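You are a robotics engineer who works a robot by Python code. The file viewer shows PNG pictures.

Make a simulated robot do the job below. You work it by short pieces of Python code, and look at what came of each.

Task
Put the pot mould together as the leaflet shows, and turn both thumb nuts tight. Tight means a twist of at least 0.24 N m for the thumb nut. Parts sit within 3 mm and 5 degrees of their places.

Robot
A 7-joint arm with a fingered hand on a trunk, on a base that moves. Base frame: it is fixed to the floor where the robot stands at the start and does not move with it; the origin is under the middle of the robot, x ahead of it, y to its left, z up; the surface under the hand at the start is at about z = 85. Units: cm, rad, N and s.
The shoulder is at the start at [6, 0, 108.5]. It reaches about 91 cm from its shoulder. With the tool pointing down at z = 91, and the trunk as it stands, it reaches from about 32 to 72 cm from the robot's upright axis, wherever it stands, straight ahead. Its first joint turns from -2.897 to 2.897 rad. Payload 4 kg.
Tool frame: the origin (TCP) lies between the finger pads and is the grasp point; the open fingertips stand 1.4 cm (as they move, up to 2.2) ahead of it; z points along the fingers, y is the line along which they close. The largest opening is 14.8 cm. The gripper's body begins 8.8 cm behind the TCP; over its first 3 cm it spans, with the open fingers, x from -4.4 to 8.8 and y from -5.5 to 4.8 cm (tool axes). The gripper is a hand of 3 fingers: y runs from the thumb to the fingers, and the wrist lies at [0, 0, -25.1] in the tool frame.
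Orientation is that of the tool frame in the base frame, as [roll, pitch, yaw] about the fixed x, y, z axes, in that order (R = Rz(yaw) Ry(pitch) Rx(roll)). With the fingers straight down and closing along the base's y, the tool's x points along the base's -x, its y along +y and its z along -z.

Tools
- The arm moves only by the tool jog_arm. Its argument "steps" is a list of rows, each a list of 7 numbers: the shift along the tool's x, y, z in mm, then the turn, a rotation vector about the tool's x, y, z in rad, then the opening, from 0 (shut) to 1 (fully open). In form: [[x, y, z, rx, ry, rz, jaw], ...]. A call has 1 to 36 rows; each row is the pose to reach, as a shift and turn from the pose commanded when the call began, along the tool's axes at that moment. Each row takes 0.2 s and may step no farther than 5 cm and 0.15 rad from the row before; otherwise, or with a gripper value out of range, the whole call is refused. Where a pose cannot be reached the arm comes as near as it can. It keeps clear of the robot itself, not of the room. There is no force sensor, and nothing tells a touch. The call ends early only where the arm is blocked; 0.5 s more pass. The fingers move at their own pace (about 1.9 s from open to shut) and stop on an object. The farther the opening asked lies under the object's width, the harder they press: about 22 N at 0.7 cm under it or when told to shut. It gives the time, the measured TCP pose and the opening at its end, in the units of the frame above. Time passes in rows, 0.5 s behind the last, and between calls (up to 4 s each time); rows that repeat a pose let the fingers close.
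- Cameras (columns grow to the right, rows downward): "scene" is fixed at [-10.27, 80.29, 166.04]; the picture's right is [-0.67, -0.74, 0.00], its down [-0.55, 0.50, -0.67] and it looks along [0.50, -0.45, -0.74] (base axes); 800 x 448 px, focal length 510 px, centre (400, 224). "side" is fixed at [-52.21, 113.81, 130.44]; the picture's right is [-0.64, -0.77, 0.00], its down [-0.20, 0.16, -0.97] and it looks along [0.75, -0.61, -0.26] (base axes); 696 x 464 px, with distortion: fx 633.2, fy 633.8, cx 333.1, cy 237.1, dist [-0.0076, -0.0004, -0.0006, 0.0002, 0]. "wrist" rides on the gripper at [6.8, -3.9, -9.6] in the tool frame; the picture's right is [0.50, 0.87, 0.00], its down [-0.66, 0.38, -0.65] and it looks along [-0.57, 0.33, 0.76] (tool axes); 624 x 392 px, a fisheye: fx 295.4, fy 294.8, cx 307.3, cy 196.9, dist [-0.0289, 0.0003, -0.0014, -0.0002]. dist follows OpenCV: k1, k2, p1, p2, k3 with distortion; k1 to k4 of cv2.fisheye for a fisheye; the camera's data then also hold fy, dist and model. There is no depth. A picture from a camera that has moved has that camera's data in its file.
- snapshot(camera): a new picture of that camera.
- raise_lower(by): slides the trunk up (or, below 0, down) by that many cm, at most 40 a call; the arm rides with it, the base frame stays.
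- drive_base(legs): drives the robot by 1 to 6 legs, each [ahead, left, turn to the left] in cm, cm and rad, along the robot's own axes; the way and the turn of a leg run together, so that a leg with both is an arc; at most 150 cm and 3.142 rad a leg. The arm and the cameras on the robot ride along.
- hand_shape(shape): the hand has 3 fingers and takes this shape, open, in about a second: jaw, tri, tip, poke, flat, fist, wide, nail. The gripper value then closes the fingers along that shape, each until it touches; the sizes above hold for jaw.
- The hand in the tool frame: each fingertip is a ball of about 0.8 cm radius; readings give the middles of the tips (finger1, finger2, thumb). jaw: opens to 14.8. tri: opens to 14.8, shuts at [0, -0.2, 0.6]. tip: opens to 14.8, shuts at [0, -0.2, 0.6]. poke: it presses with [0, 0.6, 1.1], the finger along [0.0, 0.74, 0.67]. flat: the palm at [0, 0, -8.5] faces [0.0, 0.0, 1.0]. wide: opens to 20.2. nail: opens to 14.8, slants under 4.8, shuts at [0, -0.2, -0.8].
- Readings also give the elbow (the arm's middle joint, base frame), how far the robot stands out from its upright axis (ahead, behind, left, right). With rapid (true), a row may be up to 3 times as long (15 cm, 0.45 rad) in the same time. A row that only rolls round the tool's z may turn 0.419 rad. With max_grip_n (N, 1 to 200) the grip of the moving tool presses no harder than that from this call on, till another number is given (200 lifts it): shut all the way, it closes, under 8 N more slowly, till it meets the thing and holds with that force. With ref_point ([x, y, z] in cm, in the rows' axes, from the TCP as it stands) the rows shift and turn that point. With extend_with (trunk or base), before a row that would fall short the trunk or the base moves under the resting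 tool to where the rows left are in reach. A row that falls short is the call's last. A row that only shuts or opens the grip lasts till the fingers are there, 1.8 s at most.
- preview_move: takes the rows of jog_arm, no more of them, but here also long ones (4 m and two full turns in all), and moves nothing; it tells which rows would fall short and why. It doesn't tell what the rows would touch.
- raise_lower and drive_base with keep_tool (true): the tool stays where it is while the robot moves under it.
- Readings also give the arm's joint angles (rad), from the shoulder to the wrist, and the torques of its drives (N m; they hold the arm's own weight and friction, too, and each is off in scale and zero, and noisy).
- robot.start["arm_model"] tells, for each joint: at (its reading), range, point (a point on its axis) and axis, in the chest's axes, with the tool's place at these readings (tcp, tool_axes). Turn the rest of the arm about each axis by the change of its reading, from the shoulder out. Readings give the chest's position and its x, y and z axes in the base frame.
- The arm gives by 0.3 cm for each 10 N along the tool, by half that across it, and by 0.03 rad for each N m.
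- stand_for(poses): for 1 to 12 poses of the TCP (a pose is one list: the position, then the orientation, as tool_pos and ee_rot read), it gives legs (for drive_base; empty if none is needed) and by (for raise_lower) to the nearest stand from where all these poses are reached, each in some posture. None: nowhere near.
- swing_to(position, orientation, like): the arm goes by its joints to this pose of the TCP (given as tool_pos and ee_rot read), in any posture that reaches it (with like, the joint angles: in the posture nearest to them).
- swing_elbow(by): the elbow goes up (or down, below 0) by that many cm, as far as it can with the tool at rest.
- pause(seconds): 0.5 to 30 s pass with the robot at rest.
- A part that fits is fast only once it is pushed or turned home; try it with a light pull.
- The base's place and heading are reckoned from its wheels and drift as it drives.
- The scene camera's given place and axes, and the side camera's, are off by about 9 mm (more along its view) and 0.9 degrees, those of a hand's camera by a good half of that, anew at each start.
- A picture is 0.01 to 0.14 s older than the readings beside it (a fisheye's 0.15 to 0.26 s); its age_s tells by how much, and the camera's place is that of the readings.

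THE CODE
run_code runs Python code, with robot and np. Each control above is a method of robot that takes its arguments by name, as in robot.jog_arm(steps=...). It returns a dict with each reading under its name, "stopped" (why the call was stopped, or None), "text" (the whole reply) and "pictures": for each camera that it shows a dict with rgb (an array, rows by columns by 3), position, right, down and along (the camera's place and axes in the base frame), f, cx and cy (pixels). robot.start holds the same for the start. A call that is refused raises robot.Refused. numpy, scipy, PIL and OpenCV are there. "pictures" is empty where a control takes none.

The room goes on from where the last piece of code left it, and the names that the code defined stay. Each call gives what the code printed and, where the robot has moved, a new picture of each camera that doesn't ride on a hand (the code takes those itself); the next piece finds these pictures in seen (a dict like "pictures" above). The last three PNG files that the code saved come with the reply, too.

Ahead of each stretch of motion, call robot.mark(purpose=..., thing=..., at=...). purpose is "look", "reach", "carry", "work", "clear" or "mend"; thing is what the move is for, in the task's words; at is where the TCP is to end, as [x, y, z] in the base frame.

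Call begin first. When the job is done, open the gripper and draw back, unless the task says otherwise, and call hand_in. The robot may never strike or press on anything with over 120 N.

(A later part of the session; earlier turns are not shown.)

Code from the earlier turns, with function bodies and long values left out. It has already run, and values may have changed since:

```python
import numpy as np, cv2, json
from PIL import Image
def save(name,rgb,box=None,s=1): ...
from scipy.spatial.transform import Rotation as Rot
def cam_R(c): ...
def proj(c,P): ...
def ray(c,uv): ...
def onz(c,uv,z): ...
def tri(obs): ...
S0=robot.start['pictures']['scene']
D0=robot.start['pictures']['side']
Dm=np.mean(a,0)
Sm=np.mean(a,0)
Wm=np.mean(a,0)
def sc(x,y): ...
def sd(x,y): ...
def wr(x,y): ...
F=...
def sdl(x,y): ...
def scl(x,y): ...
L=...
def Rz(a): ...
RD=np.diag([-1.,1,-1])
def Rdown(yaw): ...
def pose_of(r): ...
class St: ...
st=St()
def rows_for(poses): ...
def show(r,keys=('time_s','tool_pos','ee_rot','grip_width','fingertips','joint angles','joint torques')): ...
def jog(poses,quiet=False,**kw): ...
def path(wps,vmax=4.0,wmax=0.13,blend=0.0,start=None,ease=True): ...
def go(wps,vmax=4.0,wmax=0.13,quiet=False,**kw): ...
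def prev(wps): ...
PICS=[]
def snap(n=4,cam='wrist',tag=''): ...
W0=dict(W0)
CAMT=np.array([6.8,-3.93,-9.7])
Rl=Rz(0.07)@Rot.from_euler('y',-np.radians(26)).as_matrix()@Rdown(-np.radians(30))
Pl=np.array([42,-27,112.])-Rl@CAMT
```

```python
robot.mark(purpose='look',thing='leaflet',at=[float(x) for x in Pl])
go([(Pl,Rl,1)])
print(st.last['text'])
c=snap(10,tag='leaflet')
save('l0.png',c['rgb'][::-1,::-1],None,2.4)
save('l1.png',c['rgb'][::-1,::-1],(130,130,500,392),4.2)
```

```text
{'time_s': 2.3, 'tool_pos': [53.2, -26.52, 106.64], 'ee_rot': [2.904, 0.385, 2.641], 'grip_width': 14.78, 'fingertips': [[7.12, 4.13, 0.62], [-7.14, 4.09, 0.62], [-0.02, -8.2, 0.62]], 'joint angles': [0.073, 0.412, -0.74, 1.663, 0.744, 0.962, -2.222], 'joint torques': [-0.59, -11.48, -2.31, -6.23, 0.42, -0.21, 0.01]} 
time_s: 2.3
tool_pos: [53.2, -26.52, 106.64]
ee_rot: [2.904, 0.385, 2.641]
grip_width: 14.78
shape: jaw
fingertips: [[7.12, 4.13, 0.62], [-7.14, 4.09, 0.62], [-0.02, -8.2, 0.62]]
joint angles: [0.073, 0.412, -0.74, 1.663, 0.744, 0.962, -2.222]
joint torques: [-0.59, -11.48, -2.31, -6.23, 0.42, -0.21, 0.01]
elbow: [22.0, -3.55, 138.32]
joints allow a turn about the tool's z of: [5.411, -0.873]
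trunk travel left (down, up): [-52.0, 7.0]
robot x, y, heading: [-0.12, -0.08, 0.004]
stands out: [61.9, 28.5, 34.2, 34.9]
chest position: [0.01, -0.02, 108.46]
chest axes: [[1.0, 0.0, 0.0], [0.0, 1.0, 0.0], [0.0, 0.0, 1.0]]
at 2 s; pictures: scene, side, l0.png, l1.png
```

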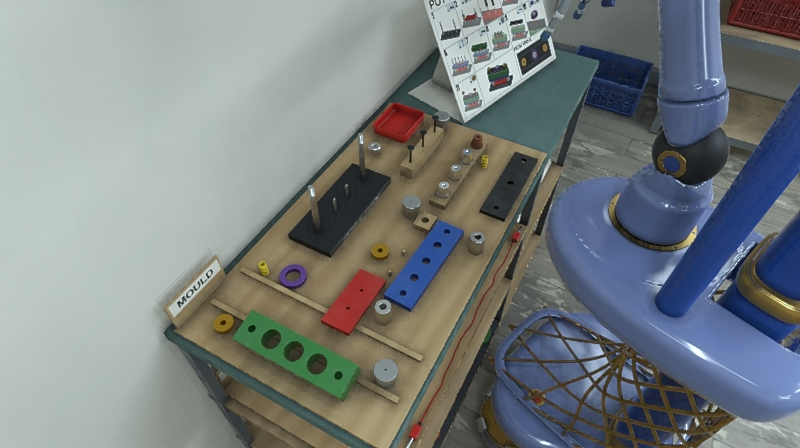

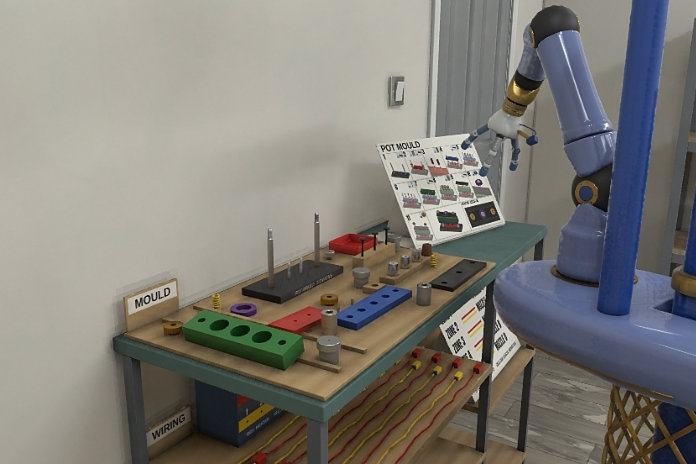

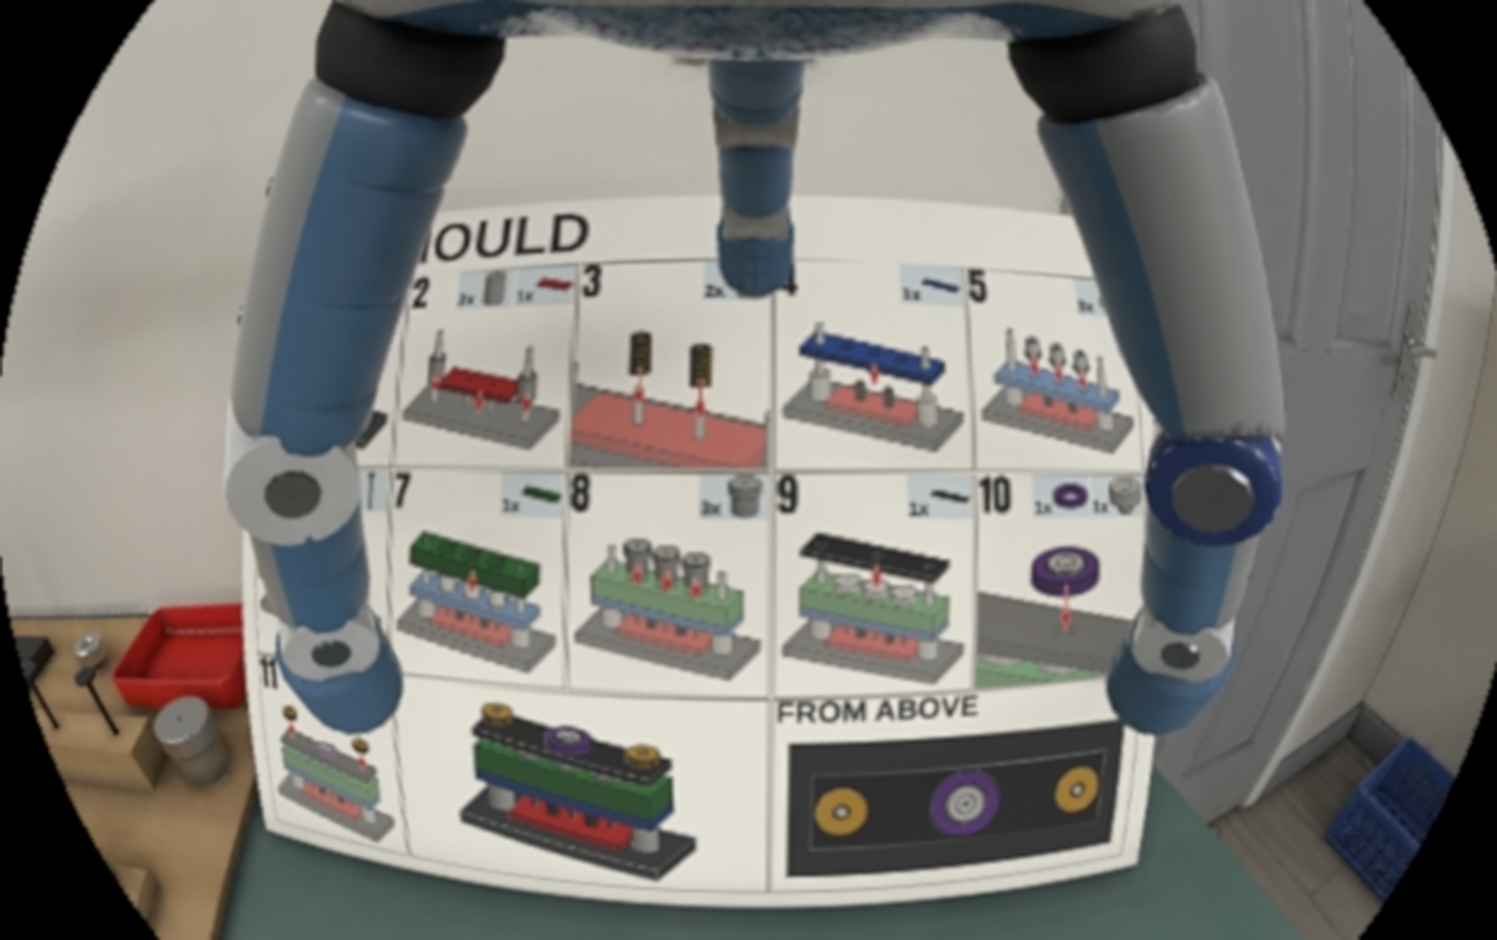

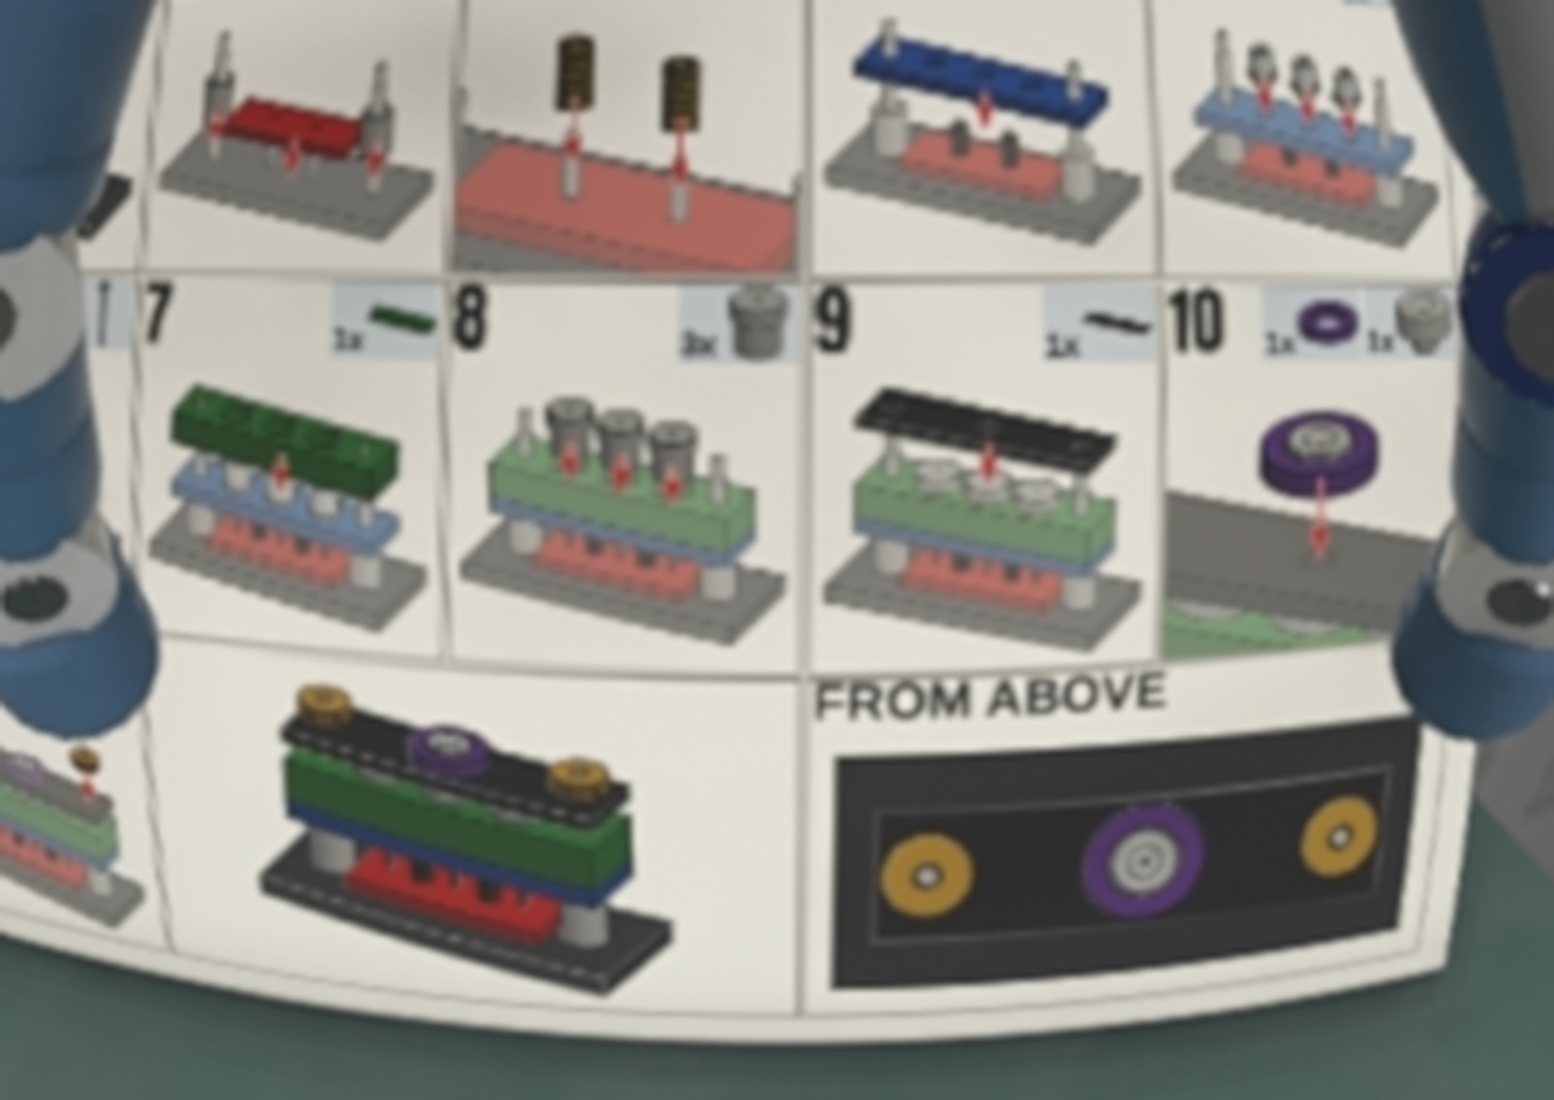

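```python
print(c['position'], st.p+st.R@CAMT, np.array(c['along']), st.R@np.array([-0.5663,0.3279,0.7561]))
H=0.335
def P6(P,yaw): return [float(x) for x in P]+[float(x) for x in Rot.from_matrix(Rdown(yaw)).as_euler('xyz')]
poses=[P6(x,H) for x in [(52,45.6,106),(56,29,106),(51,59,88),(57.5,4.5,90),(62,22,88),(28,24.5,89),(18.5,57,89),(33.5,7.5,87),(31,65,88)]]
r=robot.stand_for(poses=poses); print(r['text'])
r=robot.stand_for(poses=poses+[P6((45,71,87),H)]); print(r['text'])
```

```text
[ 41.88 -27.22 111.98] [ 42. -27. 112.] [ 0.91  0.06 -0.4 ] [ 0.92  0.07 -0.39]
legs: None
by: None
legs: None
by: None
at 2 s; pictures: scene, side
```

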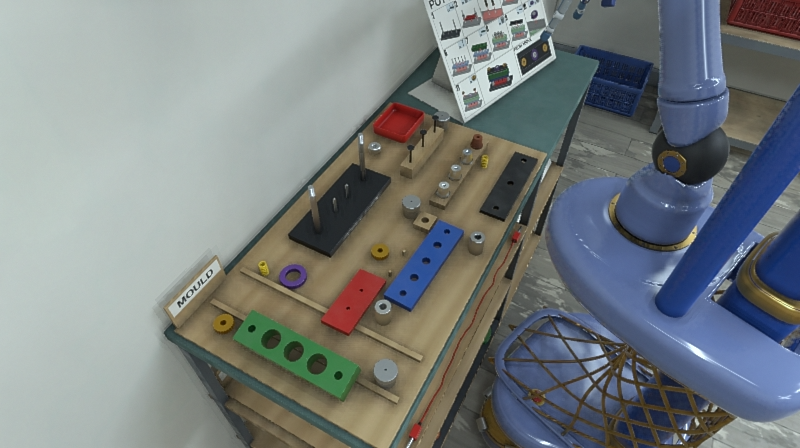

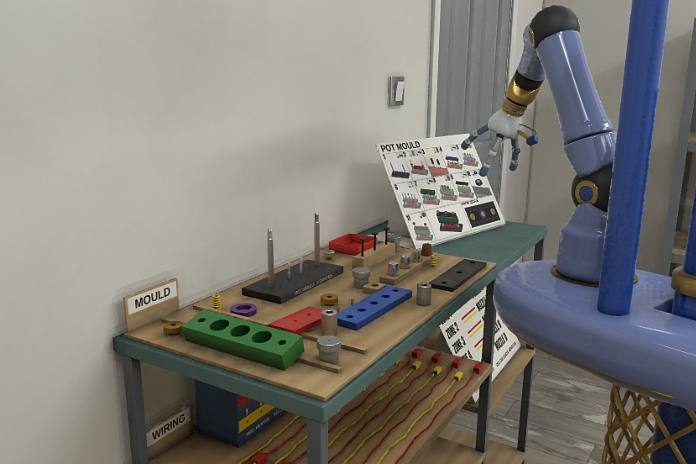

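```python
for sub in ([0,1],[0,1,5],[0,1,5,2],[0,1,2],[0,1,3,4],[0,1,5,6,8],[0,1,7,5]):
    r=robot.stand_for(poses=[poses[i] for i in sub]); print(sub,r['text'].replace('\n',' '))
for P in [(70,0,88),(68,0,106),(66,0,106),(63,-13,106),(66,17,88),(56,-36,90),(66,-22,88),(34,-8,89),(32,-8,89),(34,-26,87),(36,26,89),(66,30,87)]:
    r=robot.preview_move(steps=rows_for([((50,0,110),Rdown(0),1),(P,Rdown(0),1)])); print(P,r['text'].split('fingertips')[0].strip())
```

```text
[0, 1] legs: [[0.0, 7.5, 0.0], [0.0, 0.0, 0.262]] by: 0.0
[0, 1, 5] legs: [[0.0, 7.5, 0.0], [0.0, 0.0, 0.262]] by: 0.0
[0, 1, 5, 2] legs: [[-7.5, 30.0, 0.0]] by: 0.0
[0, 1, 2] legs: [[-7.5, 30.0, 0.0]] by: 0.0
[0, 1, 3, 4] legs: [[0.0, 7.5, 0.0], [0.0, 0.0, 0.262]] by: 0.0
[0, 1, 5, 6, 8] legs: [[-7.5, 30.0, 0.0]] by: 0.0
[0, 1, 7, 5] legs: [[0.0, 7.5, 0.0], [0.0, 0.0, 0.262]] by: 0.0
(70, 0, 88) every row is in reach
(68, 0, 106) every row is in reach
(66, 0, 106) every row is in reach
(63, -13, 106) every row is in reach
(66, 17, 88) every row is in reach
(56, -36, 90) every row is in reach
(66, -22, 88) every row is in reach
(34, -8, 89) every row is in reach
(32, -8, 89) every row is in reach
(34, -26, 87) every row is in reach
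(36, 26, 89) every row is in reach
(66, 30, 87) would fall short: row 2 (row 2: the arm is stretched; short by 1.2 cm and 0.0 rad; no clear posture reaches the last pose from here; it does with the base 10.0 cm ahead and 0.0 to the left; it does with the tool turned by [0.192, -0.192, 0.0] rad about the base axes; with extend_with the robot looks for a place from which the rows are in reach)
at 2 s; pictures: scene, side
```

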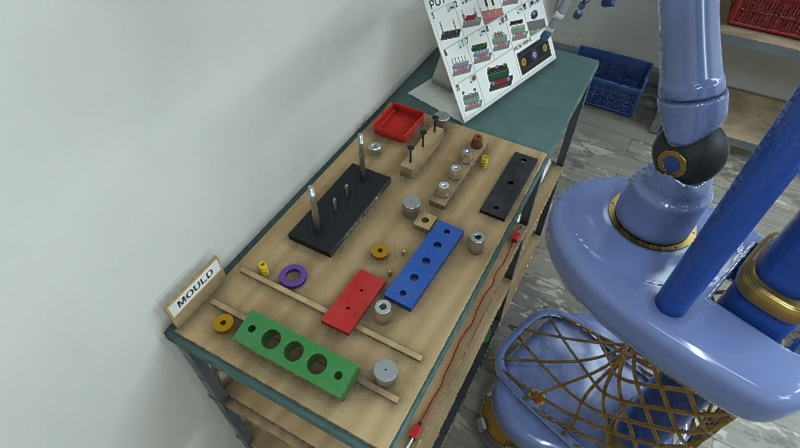

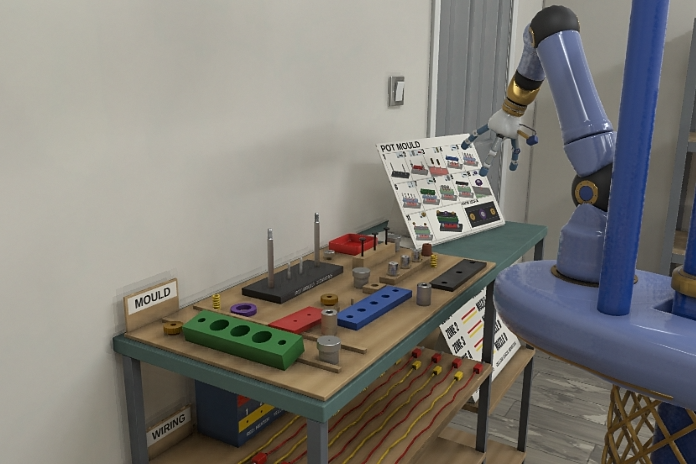

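```python
robot.mark(purpose='reach',thing='first spacer sleeve (stand in front of the mould)',at=[52.5,15.0,106.7])
r=robot.drive_base(legs=[[-2.33,23.1,0.333]])
print(r['text'])
st.last=r; st.p,st.R=pose_of(r)
c=snap(8,tag='after drive')
save('a.png',c['rgb'][::-1,::-1],None,2.4)
```

```text
time_s: 4.5
tool_pos: [52.74, 15.67, 106.75]
ee_rot: [2.906, 0.387, 2.992]
grip_width: 14.78
shape: jaw
fingertips: [[7.12, 4.13, 0.62], [-7.14, 4.09, 0.62], [-0.02, -8.2, 0.62]]
joint angles: [0.073, 0.41, -0.74, 1.663, 0.744, 0.958, -2.222]
joint torques: [0.29, -11.32, -2.39, -6.48, 0.34, -0.17, 0.03]
elbow: [15.04, 26.56, 138.37]
trunk travel left (down, up): [-52.0, 7.0]
robot x, y, heading: [-6.22, 22.21, 0.346]
stands out: [62.0, 32.0, 34.2, 34.9]
chest position: [-6.19, 22.27, 108.58]
chest axes: [[0.9395, 0.3425, 0.0], [-0.3425, 0.9395, -0.0002], [0.0, 0.0002, 1.0]]
at 5 s; pictures: scene, side, a.png
```

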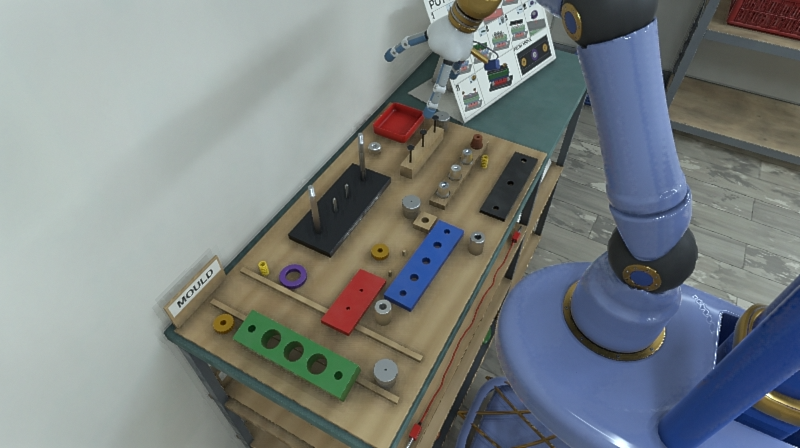

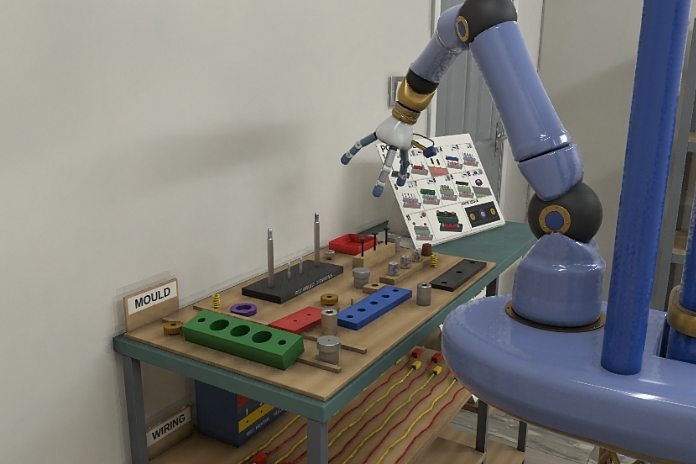

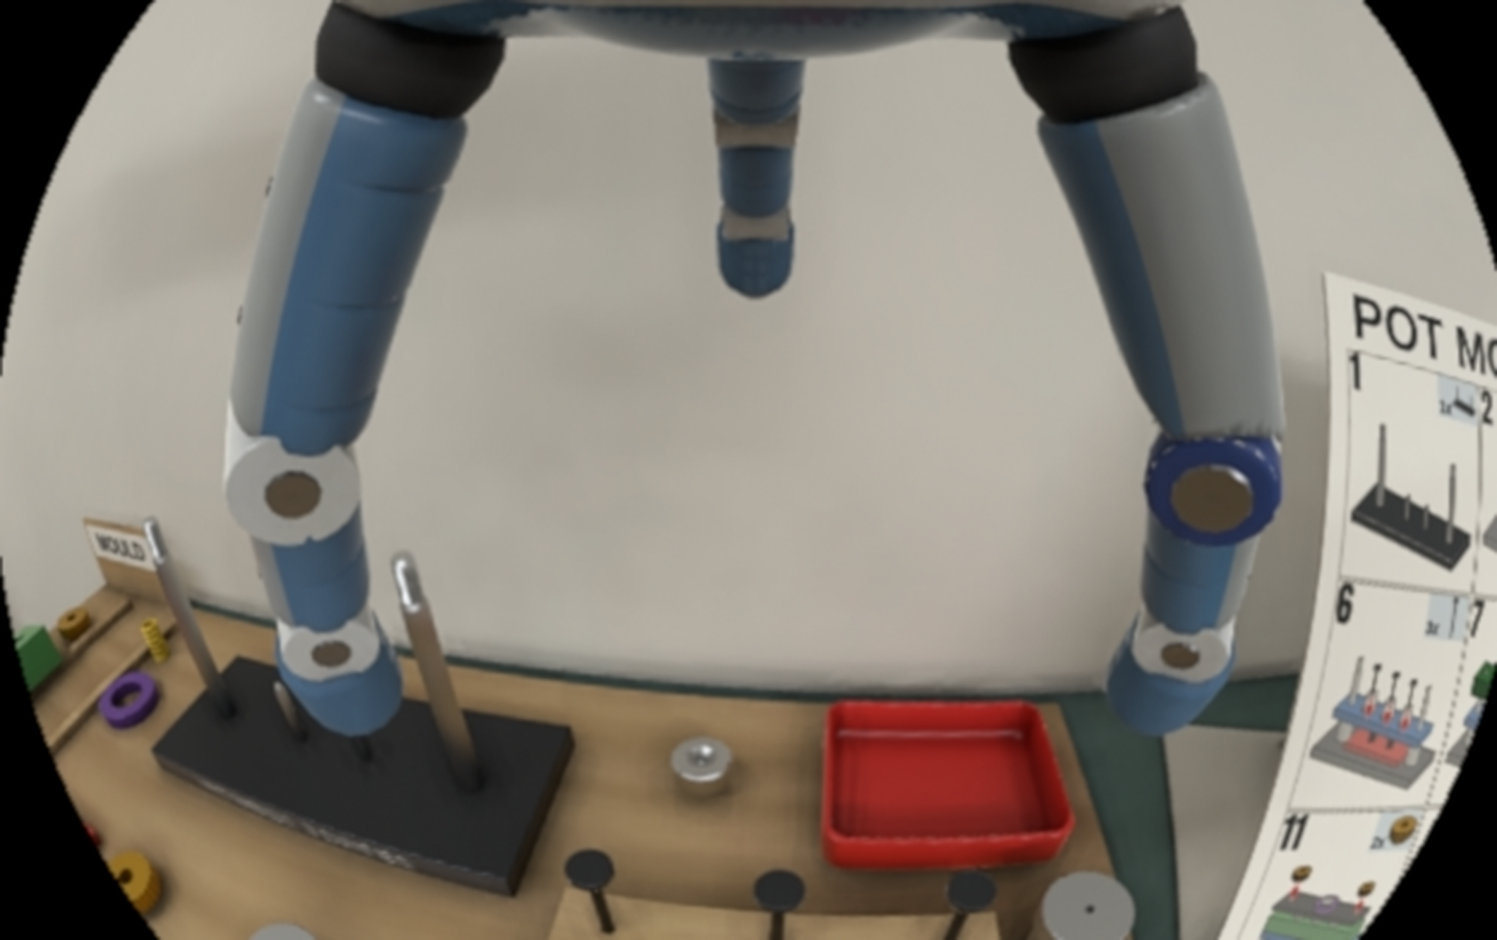

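```python
H=0.349
st.p=Rz(H)@Pl+np.array([-6.2,22.24,0]); st.R=Rz(H)@Rl
c['cmd']=(st.p.copy(),st.R.copy())
robot.mark(purpose='reach',thing='first spacer sleeve',at=[28.2,24.5,89.0])
go([((41,24,107),Rdown(0.2),1)])
c=snap(8,tag='way1')
save('a.png',c['rgb'][::-1,::-1],None,2.4)
print(c['position'],st.p+st.R@CAMT)
go([((28.3,24.5,99),Rdown(-0.09),0.8)])
c=snap(8,tag='way2')
save('b.png',c['rgb'][::-1,::-1],None,2.4)
print(c['position'],st.p+st.R@CAMT)
```

```text
{'time_s': 6.8, 'tool_pos': [41.04, 23.87, 107.16], 'ee_rot': [-3.14, 0.0, -2.941], 'grip_width': 14.78, 'fingertips': [[7.12, 4.13, 0.62], [-7.14, 4.09, 0.62], [-0.02, -8.2, 0.62]], 'joint angles': [-0.288, 0.255, -0.763, 1.758, 0.187, 1.204, -1.948], 'joint torques': [-0.19, -9.2, -1.57, -5.89, -0.02, -0.03, 0.11]} 
[ 35.03  18.68 116.91] [ 35.12  18.8  116.7 ]
{'time_s': 8.3, 'tool_pos': [28.32, 24.3, 99.02], 'ee_rot': [-3.136, -0.002, 3.055], 'grip_width': 12.1, 'fingertips': [[5.73, 3.38, 0.55], [-5.81, 3.45, 0.53], [-0.06, -6.77, 0.61]], 'joint angles': [-0.422, -0.068, -0.738, 2.328, -0.068, 0.866, -1.408], 'joint torques': [0.13, -3.15, -0.21, -5.58, 0.07, 0.11, 0.04]} 
[ 21.19  21.12 108.66] [ 21.17  21.2  108.7 ]
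at 8 s; pictures: scene, side, a.png, b.png
```

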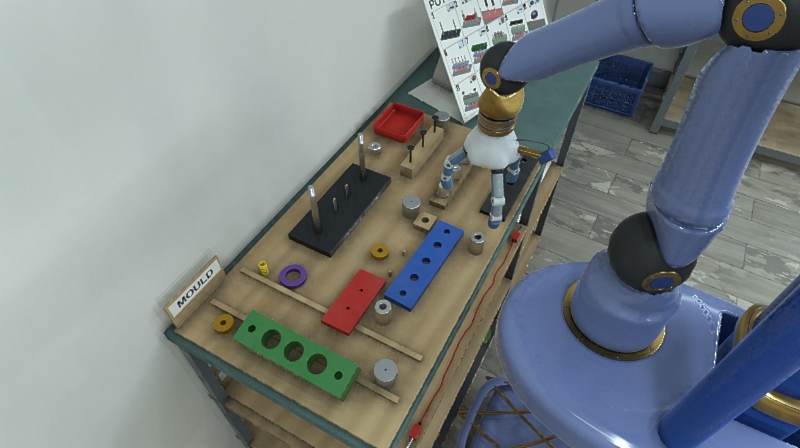

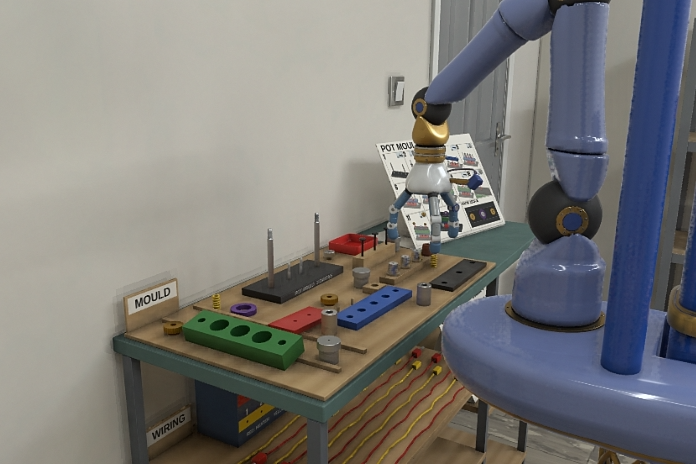

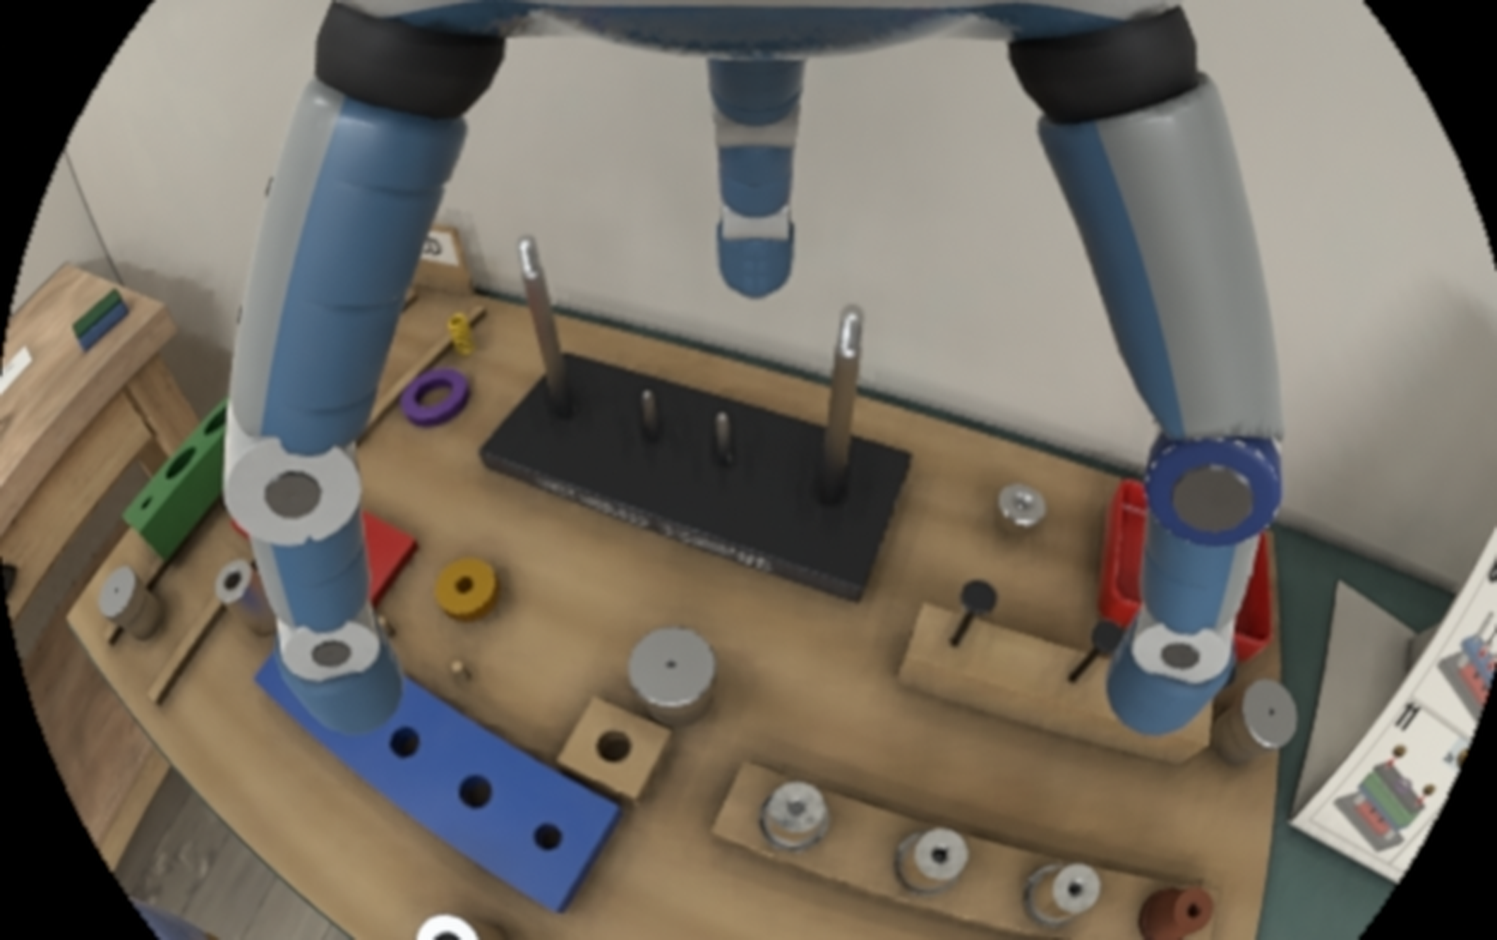

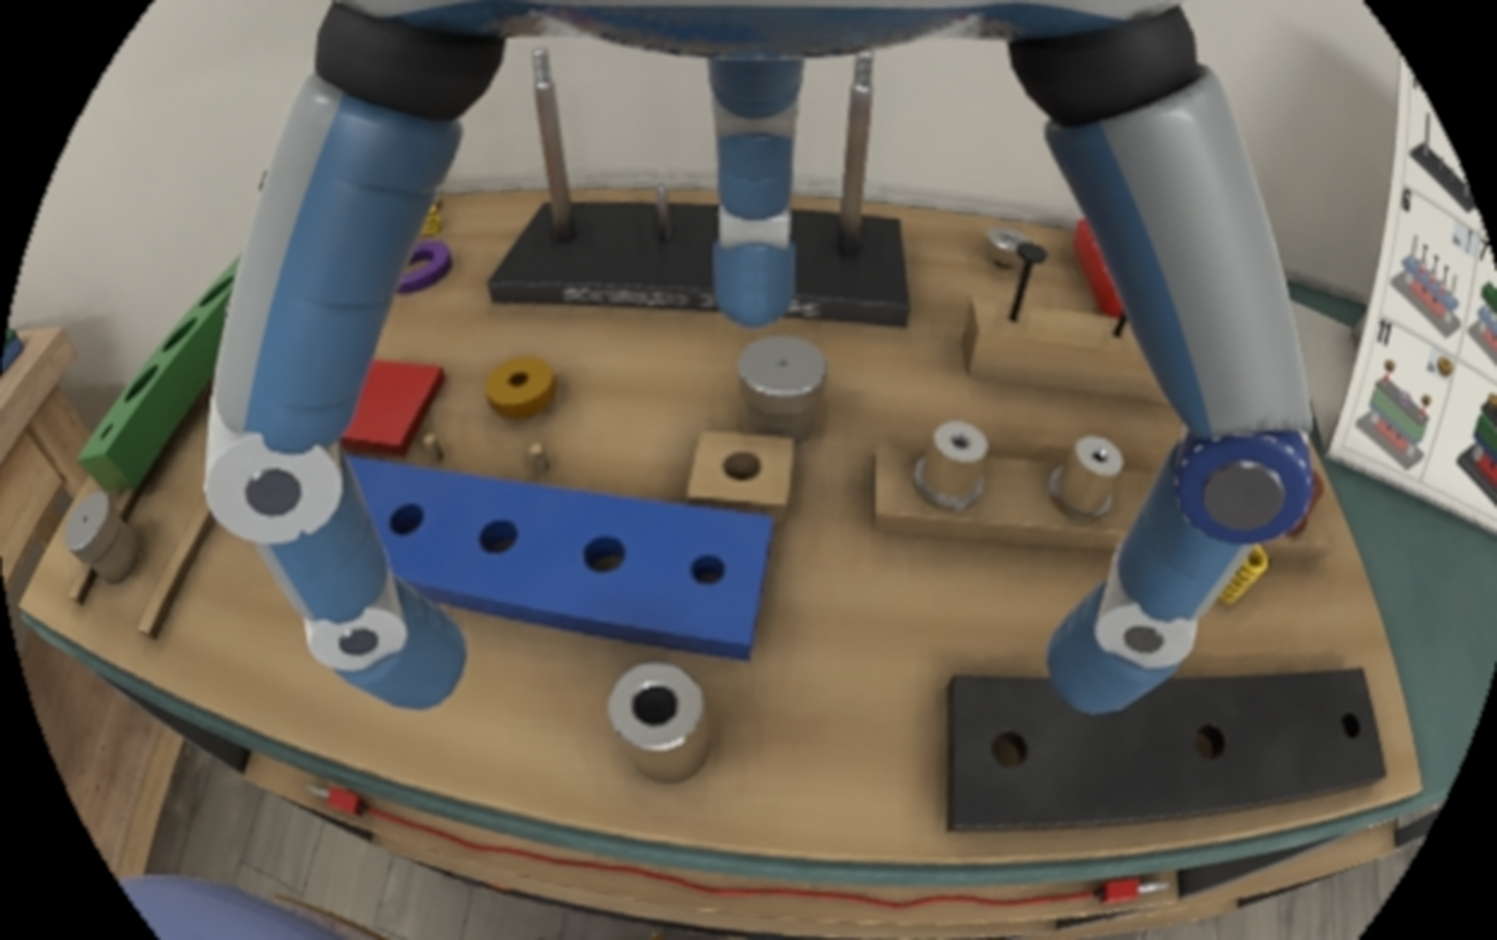

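```python
from scipy.optimize import least_squares
def fl(x,y,s=2.4): return (624-x/s,392-y/s)
for i,c in enumerate(PICS): print(i,c['tag'])
S0=dict(S0); S0['rgb']=Sm; S0['cam']='scene'; D0=dict(D0); D0['rgb']=Dm; D0['cam']='side'
OBS=[]
for k,(a,b,c) in F.items():
    if a: OBS.append(('S',k,a))
    if b: OBS.append(('D',k,b))
    if c and k not in('blue_h1','blue_h2','red_h1','slvB','insB'): OBS.append((0,k,c))
o2=dict(pilL_top=(150,521),pilR_top=(402,556),pilL_bot=(226,712),pilR_bot=(469,783),pinL_top=(279,684),base_c1=(238,657),base_c2=(153,749),base_c3=(508,877),base_c4=(572,727),bush=(702,753),ej1=(589,869),ej2=(779,890),ej3=(971,890),insC=(1090,909),nutA=(125,876),nutB=(72,618),ring=(128,693),sprB=(150,625))
o3=dict(pilL_top=(526,239),pilR_top=(851,310),pilL_bot=(562,411),pilR_bot=(831,494),pinL_top=(648,393),pinR_top=(722,416),base_c1=(565,352),base_c2=(481,454),base_c3=(861,586),base_c4=(911,456),bush=(1022,503),ej1=(979,596),insC=(1271,712),insA=(671,664),nutA=(464,584),ring=(434,392),sprB=(458,320),wood_h=(613,745),core1=(796,806),core2=(940,854),core3=(1075,888),pot=(1193,911),blue_h3=(404,742),blue_h4=(475,791),blue_h5=(547,837),slvB=(232,580),insB=(116,592),grn_h5=(147,502),grn_h4=(181,462))
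o4=dict(pilL_top=(540,49),pilL_bot=(564,237),pilR_bot=(849,251),pinL_top=(661,188),base_c1=(547,202),base_c2=(491,284),base_c3=(908,306),base_c4=(901,219),ej1=(1031,253),insA=(783,363),nutA=(518,379),wood_h=(741,465),core1=(960,441),core2=(1100,455),blue_h2=(406,519),blue_h3=(498,536),blue_h4=(604,554),blue_h5=(708,569),slvA=(655,705),top_h1=(1009,749),top_h2=(1210,742),top_h3=(1351,725),sprA=(1256,559),insB=(85,519),grn_h5=(106,431),grn_h4=(141,382),grn_h3=(179,335))
for i,o in ((2,o2),(3,o3),(4,o4)):
    for k,v in o.items(): OBS.append((i,k,fl(*v)))
def adj(c,d):
    """camera moved by d = (shift xyz in cam axes, rotvec in cam axes)"""
    R=cam_R(c); U,_,Vt=np.linalg.svd(R); R=U@Vt
    o=dict(c); o['position']=c['position']+R.T@d[:3]
    R2=Rot.from_rotvec(d[3:6]).as_matrix().T@R
    o['right'],o['down'],o['along']=R2
    return o
def wadj(c,d):
    """rigid world-frame nudge of a camera about its own place"""
    o=dict(c); o['position']=c['position']+d[:3]; Q=Rot.from_rotvec(d[3:6]).as_matrix()
    for k in('right','down','along'): o[k]=Q@c[k]
    return o
def bundle(OBS):
    names=sorted({k for _,k,_ in OBS}); wi=sorted({i for i,_,_ in OBS if not isinstance(i,str)})
    base={'S':S0,'D':D0,**{i:PICS[i] for i in wi}}
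    X0=[tri([(base[i],uv) for i,kk,uv in OBS if kk==k])[0] for k in names]
    n=18+6*len(wi)
    grp={i:([names.index(k) for j,k,_ in OBS if j==i],np.array([uv for j,k,uv in OBS if j==i])) for i in base}
    def cams(x):
        C={'S':adj(S0,x[6:12]),'D':adj(D0,x[12:18])}
        for m,i in enumerate(wi): C[i]=wadj(adj(PICS[i],x[:6]),x[18+6*m:24+6*m])
        return C
    sig=np.concatenate([[.4]*3+[.007]*3,[.7,.7,1.2]+[.012]*3,[.7,.7,1.2]+[.012]*3]+[([1,1,.06,.002,.002,.02] if i<2 else [.06]*3+[.002]*3) for i in wi])
    def res(x):
        C=cams(x); X=x[n:].reshape(-1,3)
        return np.concatenate([(proj(C[i],X[grp[i][0]])-grp[i][1]).ravel()/0.5 for i in base]+[x[:n]/sig])
    s=least_squares(res,np.concatenate([np.zeros(n),np.ravel(X0)]),loss='soft_l1',x_scale='jac')
    cov=np.linalg.inv(s.jac.T@s.jac); sd_=np.sqrt(np.diag(cov))
    C=cams(s.x); X=dict(zip(names,s.x[n:].reshape(-1,3)))
    for i,k,uv in OBS:
        e=proj(C[i],X[k])[0]-uv
        if np.linalg.norm(e)>1.3: print('resid',i,k,e)
    print('rms',np.sqrt(np.mean(s.fun[:-n]**2))*.5)
    print('handeye',s.x[:3],s.x[3:6]*1000,'+-',sd_[:3],sd_[3:6]*1000)
    for m,i in enumerate(wi): print(i,s.x[18+6*m:21+6*m],s.x[21+6*m:24+6*m]*1000)
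    return s.x[:6],C,X,dict(zip(names,sd_[n:].reshape(-1,3)))
HE,C,X,XS=bundle(OBS)
for k in X: print(k,X[k],XS[k])
```

```text
0 start
1 leaflet
2 after drive
3 way1
4 way2
resid S pilL_bot [0.9  0.98]
resid 0 pilR_bot [-0.44 -2.73]
resid 0 base_c3 [0.03 4.  ]
resid 2 bush [-0.08 -1.65]
rms 0.3782743985965219
handeye [ 0.03 -0.07 -0.57] [-2.66 -5.86 -4.57] +- [0.29 0.22 0.23] [4.1  3.35 3.07]
0 [ 0.13  0.05 -0.01] [ 0.42 -0.44 -4.02]
2 [-0. -0. -0.] [ 0.5   0.51 -0.3 ]
3 [ 0.   -0.03 -0.01] [-0.73  0.6   0.8 ]
4 [0.   0.03 0.02] [-0.55 -1.3  -0.16]
base_c1 [53.38 52.26 87.11] [0.29 0.33 0.38]
base_c2 [44.12 48.98 87.06] [0.27 0.31 0.36]
base_c3 [51.98 26.5  87.06] [0.29 0.29 0.36]
base_c4 [61.18 29.57 87.03] [0.32 0.3  0.38]
blue_h1 [27.89 44.88 87.09] [0.29 0.31 0.37]
blue_h2 [29.05 40.96 87.1 ] [0.25 0.29 0.35]
blue_h3 [30.35 36.64 87.08] [0.25 0.28 0.35]
blue_h4 [31.64 32.3  87.06] [0.25 0.28 0.35]
blue_h5 [32.78 28.43 87.09] [0.25 0.28 0.35]
bush [62.05 22.53 87.59] [0.33 0.29 0.38]
core1 [40.7  21.49 89.64] [0.26 0.28 0.34]
core2 [42.64 15.75 89.68] [0.27 0.29 0.34]
core3 [44.63 10.07 89.63] [0.28 0.3  0.35]
ej1 [51.55 20.94 92.7 ] [0.27 0.28 0.34]
ej2 [53.51 15.22 92.73] [0.29 0.29 0.35]
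ej3 [55.55  9.5  92.65] [0.31 0.29 0.36]
grn_h1 [38.64 69.15 89.22] [0.31 0.36 0.39]
grn_h2 [34.77 67.84 89.28] [0.3  0.35 0.38]
grn_h3 [30.45 66.38 89.26] [0.27 0.34 0.36]
grn_h4 [26.24 64.88 89.28] [0.27 0.33 0.35]
grn_h5 [22.41 63.59 89.27] [0.28 0.33 0.35]
insA [42.03 29.62 89.35] [0.26 0.28 0.34]
insB [18.06 57.57 89.46] [0.27 0.31 0.34]
insC [57.96  4.49 89.35] [0.33 0.31 0.38]
nutA [38.01 41.57 87.26] [0.25 0.29 0.35]
nutB [44.19 71.9  87.22] [0.3  0.37 0.4 ]
pilL_bot [49.69 47.58 87.35] [0.28 0.31 0.37]
pilL_top [49.8  47.42 99.69] [0.26 0.3  0.32]
pilR_bot [55.32 31.29 87.38] [0.31 0.3  0.37]
pilR_top [55.36 31.27 99.71] [0.27 0.28 0.32]
pinL_top [51.94 41.53 90.9 ] [0.28 0.3  0.35]
pinR_top [53.37 37.22 90.94] [0.29 0.29 0.36]
pot [46.53  4.32 89.61] [0.29 0.31 0.36]
red_h1 [31.86 54.3  87.45] [0.29 0.32 0.38]
red_h2 [33.46 49.99 86.99] [0.3  0.32 0.38]
ring [44.99 57.06 86.63] [0.28 0.33 0.37]
slvA [26.47 26.78 89.62] [0.24 0.28 0.34]
slvB [26.92 50.4  89.71] [0.26 0.3  0.34]
sprA [41.51  7.25 88.49] [0.28 0.31 0.36]
sprB [49.58 60.34 88.51] [0.29 0.34 0.38]
top_h1 [30.65 16.02 86.71] [0.25 0.3  0.36]
top_h2 [33.36  7.98 86.72] [0.26 0.31 0.36]
top_h3 [36.13 -0.07 86.71] [0.28 0.33 0.37]
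wood_h [37.89 29.55 87.1 ] [0.26 0.28 0.35]
at 8 s; pictures: none, as the robot has not moved
```

```python
from scipy.ndimage import map_coordinates, gaussian_filter
from PIL import ImageDraw
c0=PICS[0]
# nominal camera in the tool frame
def camtool(c):
    p,R=pose_of(c['read']); return R.T@(c['position']-p), cam_R(c)@R
for c in PICS: 
    a,b=camtool(c); print(c['tag'],a,b.ravel().round(4).tolist())
def view(c,name,curves=(),box=None,s=3,flip=None,gain=1.0,pts=(),gamma=1.0,ret=False):
    """box in shown (flipped) px coords; curves: list of Nx2 px arrays"""
    if flip is None: flip=c.get('model')=='fisheye'
    im=np.asarray(c['rgb'],np.float32); h,w=im.shape[:2]
    if flip: im=im[::-1,::-1]
    if box is None: box=(0,0,w,h)
    box=[int(round(b)) for b in box]
    im=np.clip(255*(np.clip(im*gain,0,255)/255)**gamma,0,255).astype(np.uint8)
    I=Image.fromarray(im).crop(box); I=I.resize((int(I.width*s),int(I.height*s)),Image.BICUBIC); d=ImageDraw.Draw(I)
    def T(q):
        q=np.atleast_2d(q).copy()
        if flip: q=np.array([w,h])-q
        return (q-box[:2])*s
    cols=['lime','cyan','magenta','yellow','red','orange','white']
    for i,q in enumerate(curves):
        for x,y in T(q): d.ellipse([x-1,y-1,x+1,y+1],fill=cols[i%7])
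    for q in pts:
        for x,y in T(q): d.line([x-5,y,x+5,y],fill='red'); d.line([x,y-5,x,y+5],fill='red')
    if ret: return I
    I.save(name)
def sph(c,P,r,n=48):
    d=np.asarray(P)-c['position']; D=np.linalg.norm(d); d=d/D
    a=np.cross(d,c['down']); a/=np.linalg.norm(a); b=np.cross(d,a); t=np.linspace(0,2*np.pi,n,endpoint=False)
    k=r/np.sqrt(D*D-r*r)
    return proj(c,c['position']+d+k*(np.outer(np.cos(t),a)+np.outer(np.sin(t),b)))
def hcat(ims,name=None):
    W=sum(i.width for i in ims); Hh=max(i.height for i in ims); o=Image.new('RGB',(W,Hh)); x=0
    for i in ims: o.paste(i,(x,0)); x+=i.width
    if name: o.save(name)
    return o
def vcat(ims,name=None):
    W=max(i.width for i in ims); Hh=sum(i.height for i in ims); o=Image.new('RGB',(W,Hh)); y=0
    for i in ims: o.paste(i,(0,y)); y+=i.height
    if name: o.save(name)
    return o
rows=[]
for i in (2,4):
    c=adj(PICS[i],HE); p,R=pose_of(c['read']); ims=[]
    for t in c['read']['fingertips']:
        P=p+R@np.array(t); u=np.array([624,392])-proj(c,P)[0]
        ims.append(view(c,None,[sph(c,P,0.8),sph(c,P,1.0)],(u[0]-40,u[1]-45,u[0]+40,u[1]+35),6,pts=[proj(c,P)],ret=True))
    rows.append(hcat(ims))
vcat(rows,'a.png')
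```

```text
start [ 6.79 -3.93 -9.75] [0.4979, 0.8673, -0.0015, -0.6574, 0.3763, -0.6528, -0.5656, 0.326, 0.7574]
leaflet [ 6.89 -3.86 -9.74] [0.5015, 0.8652, 0.0012, -0.6555, 0.3809, -0.6522, -0.5647, 0.3263, 0.7581]
after drive [ 6.75 -3.88 -9.58] [0.5001, 0.866, 0.0004, -0.6553, 0.3788, -0.6535, -0.5661, 0.3266, 0.7569]
way1 [ 6.92 -3.9  -9.74] [0.4992, 0.8665, 0.0009, -0.6554, 0.3782, -0.6538, -0.5669, 0.3258, 0.7567]
way2 [ 6.85 -3.84 -9.61] [0.5015, 0.8652, 0.0004, -0.6549, 0.3798, -0.6532, -0.5653, 0.3273, 0.7572]
at 8 s; pictures: a.png
```

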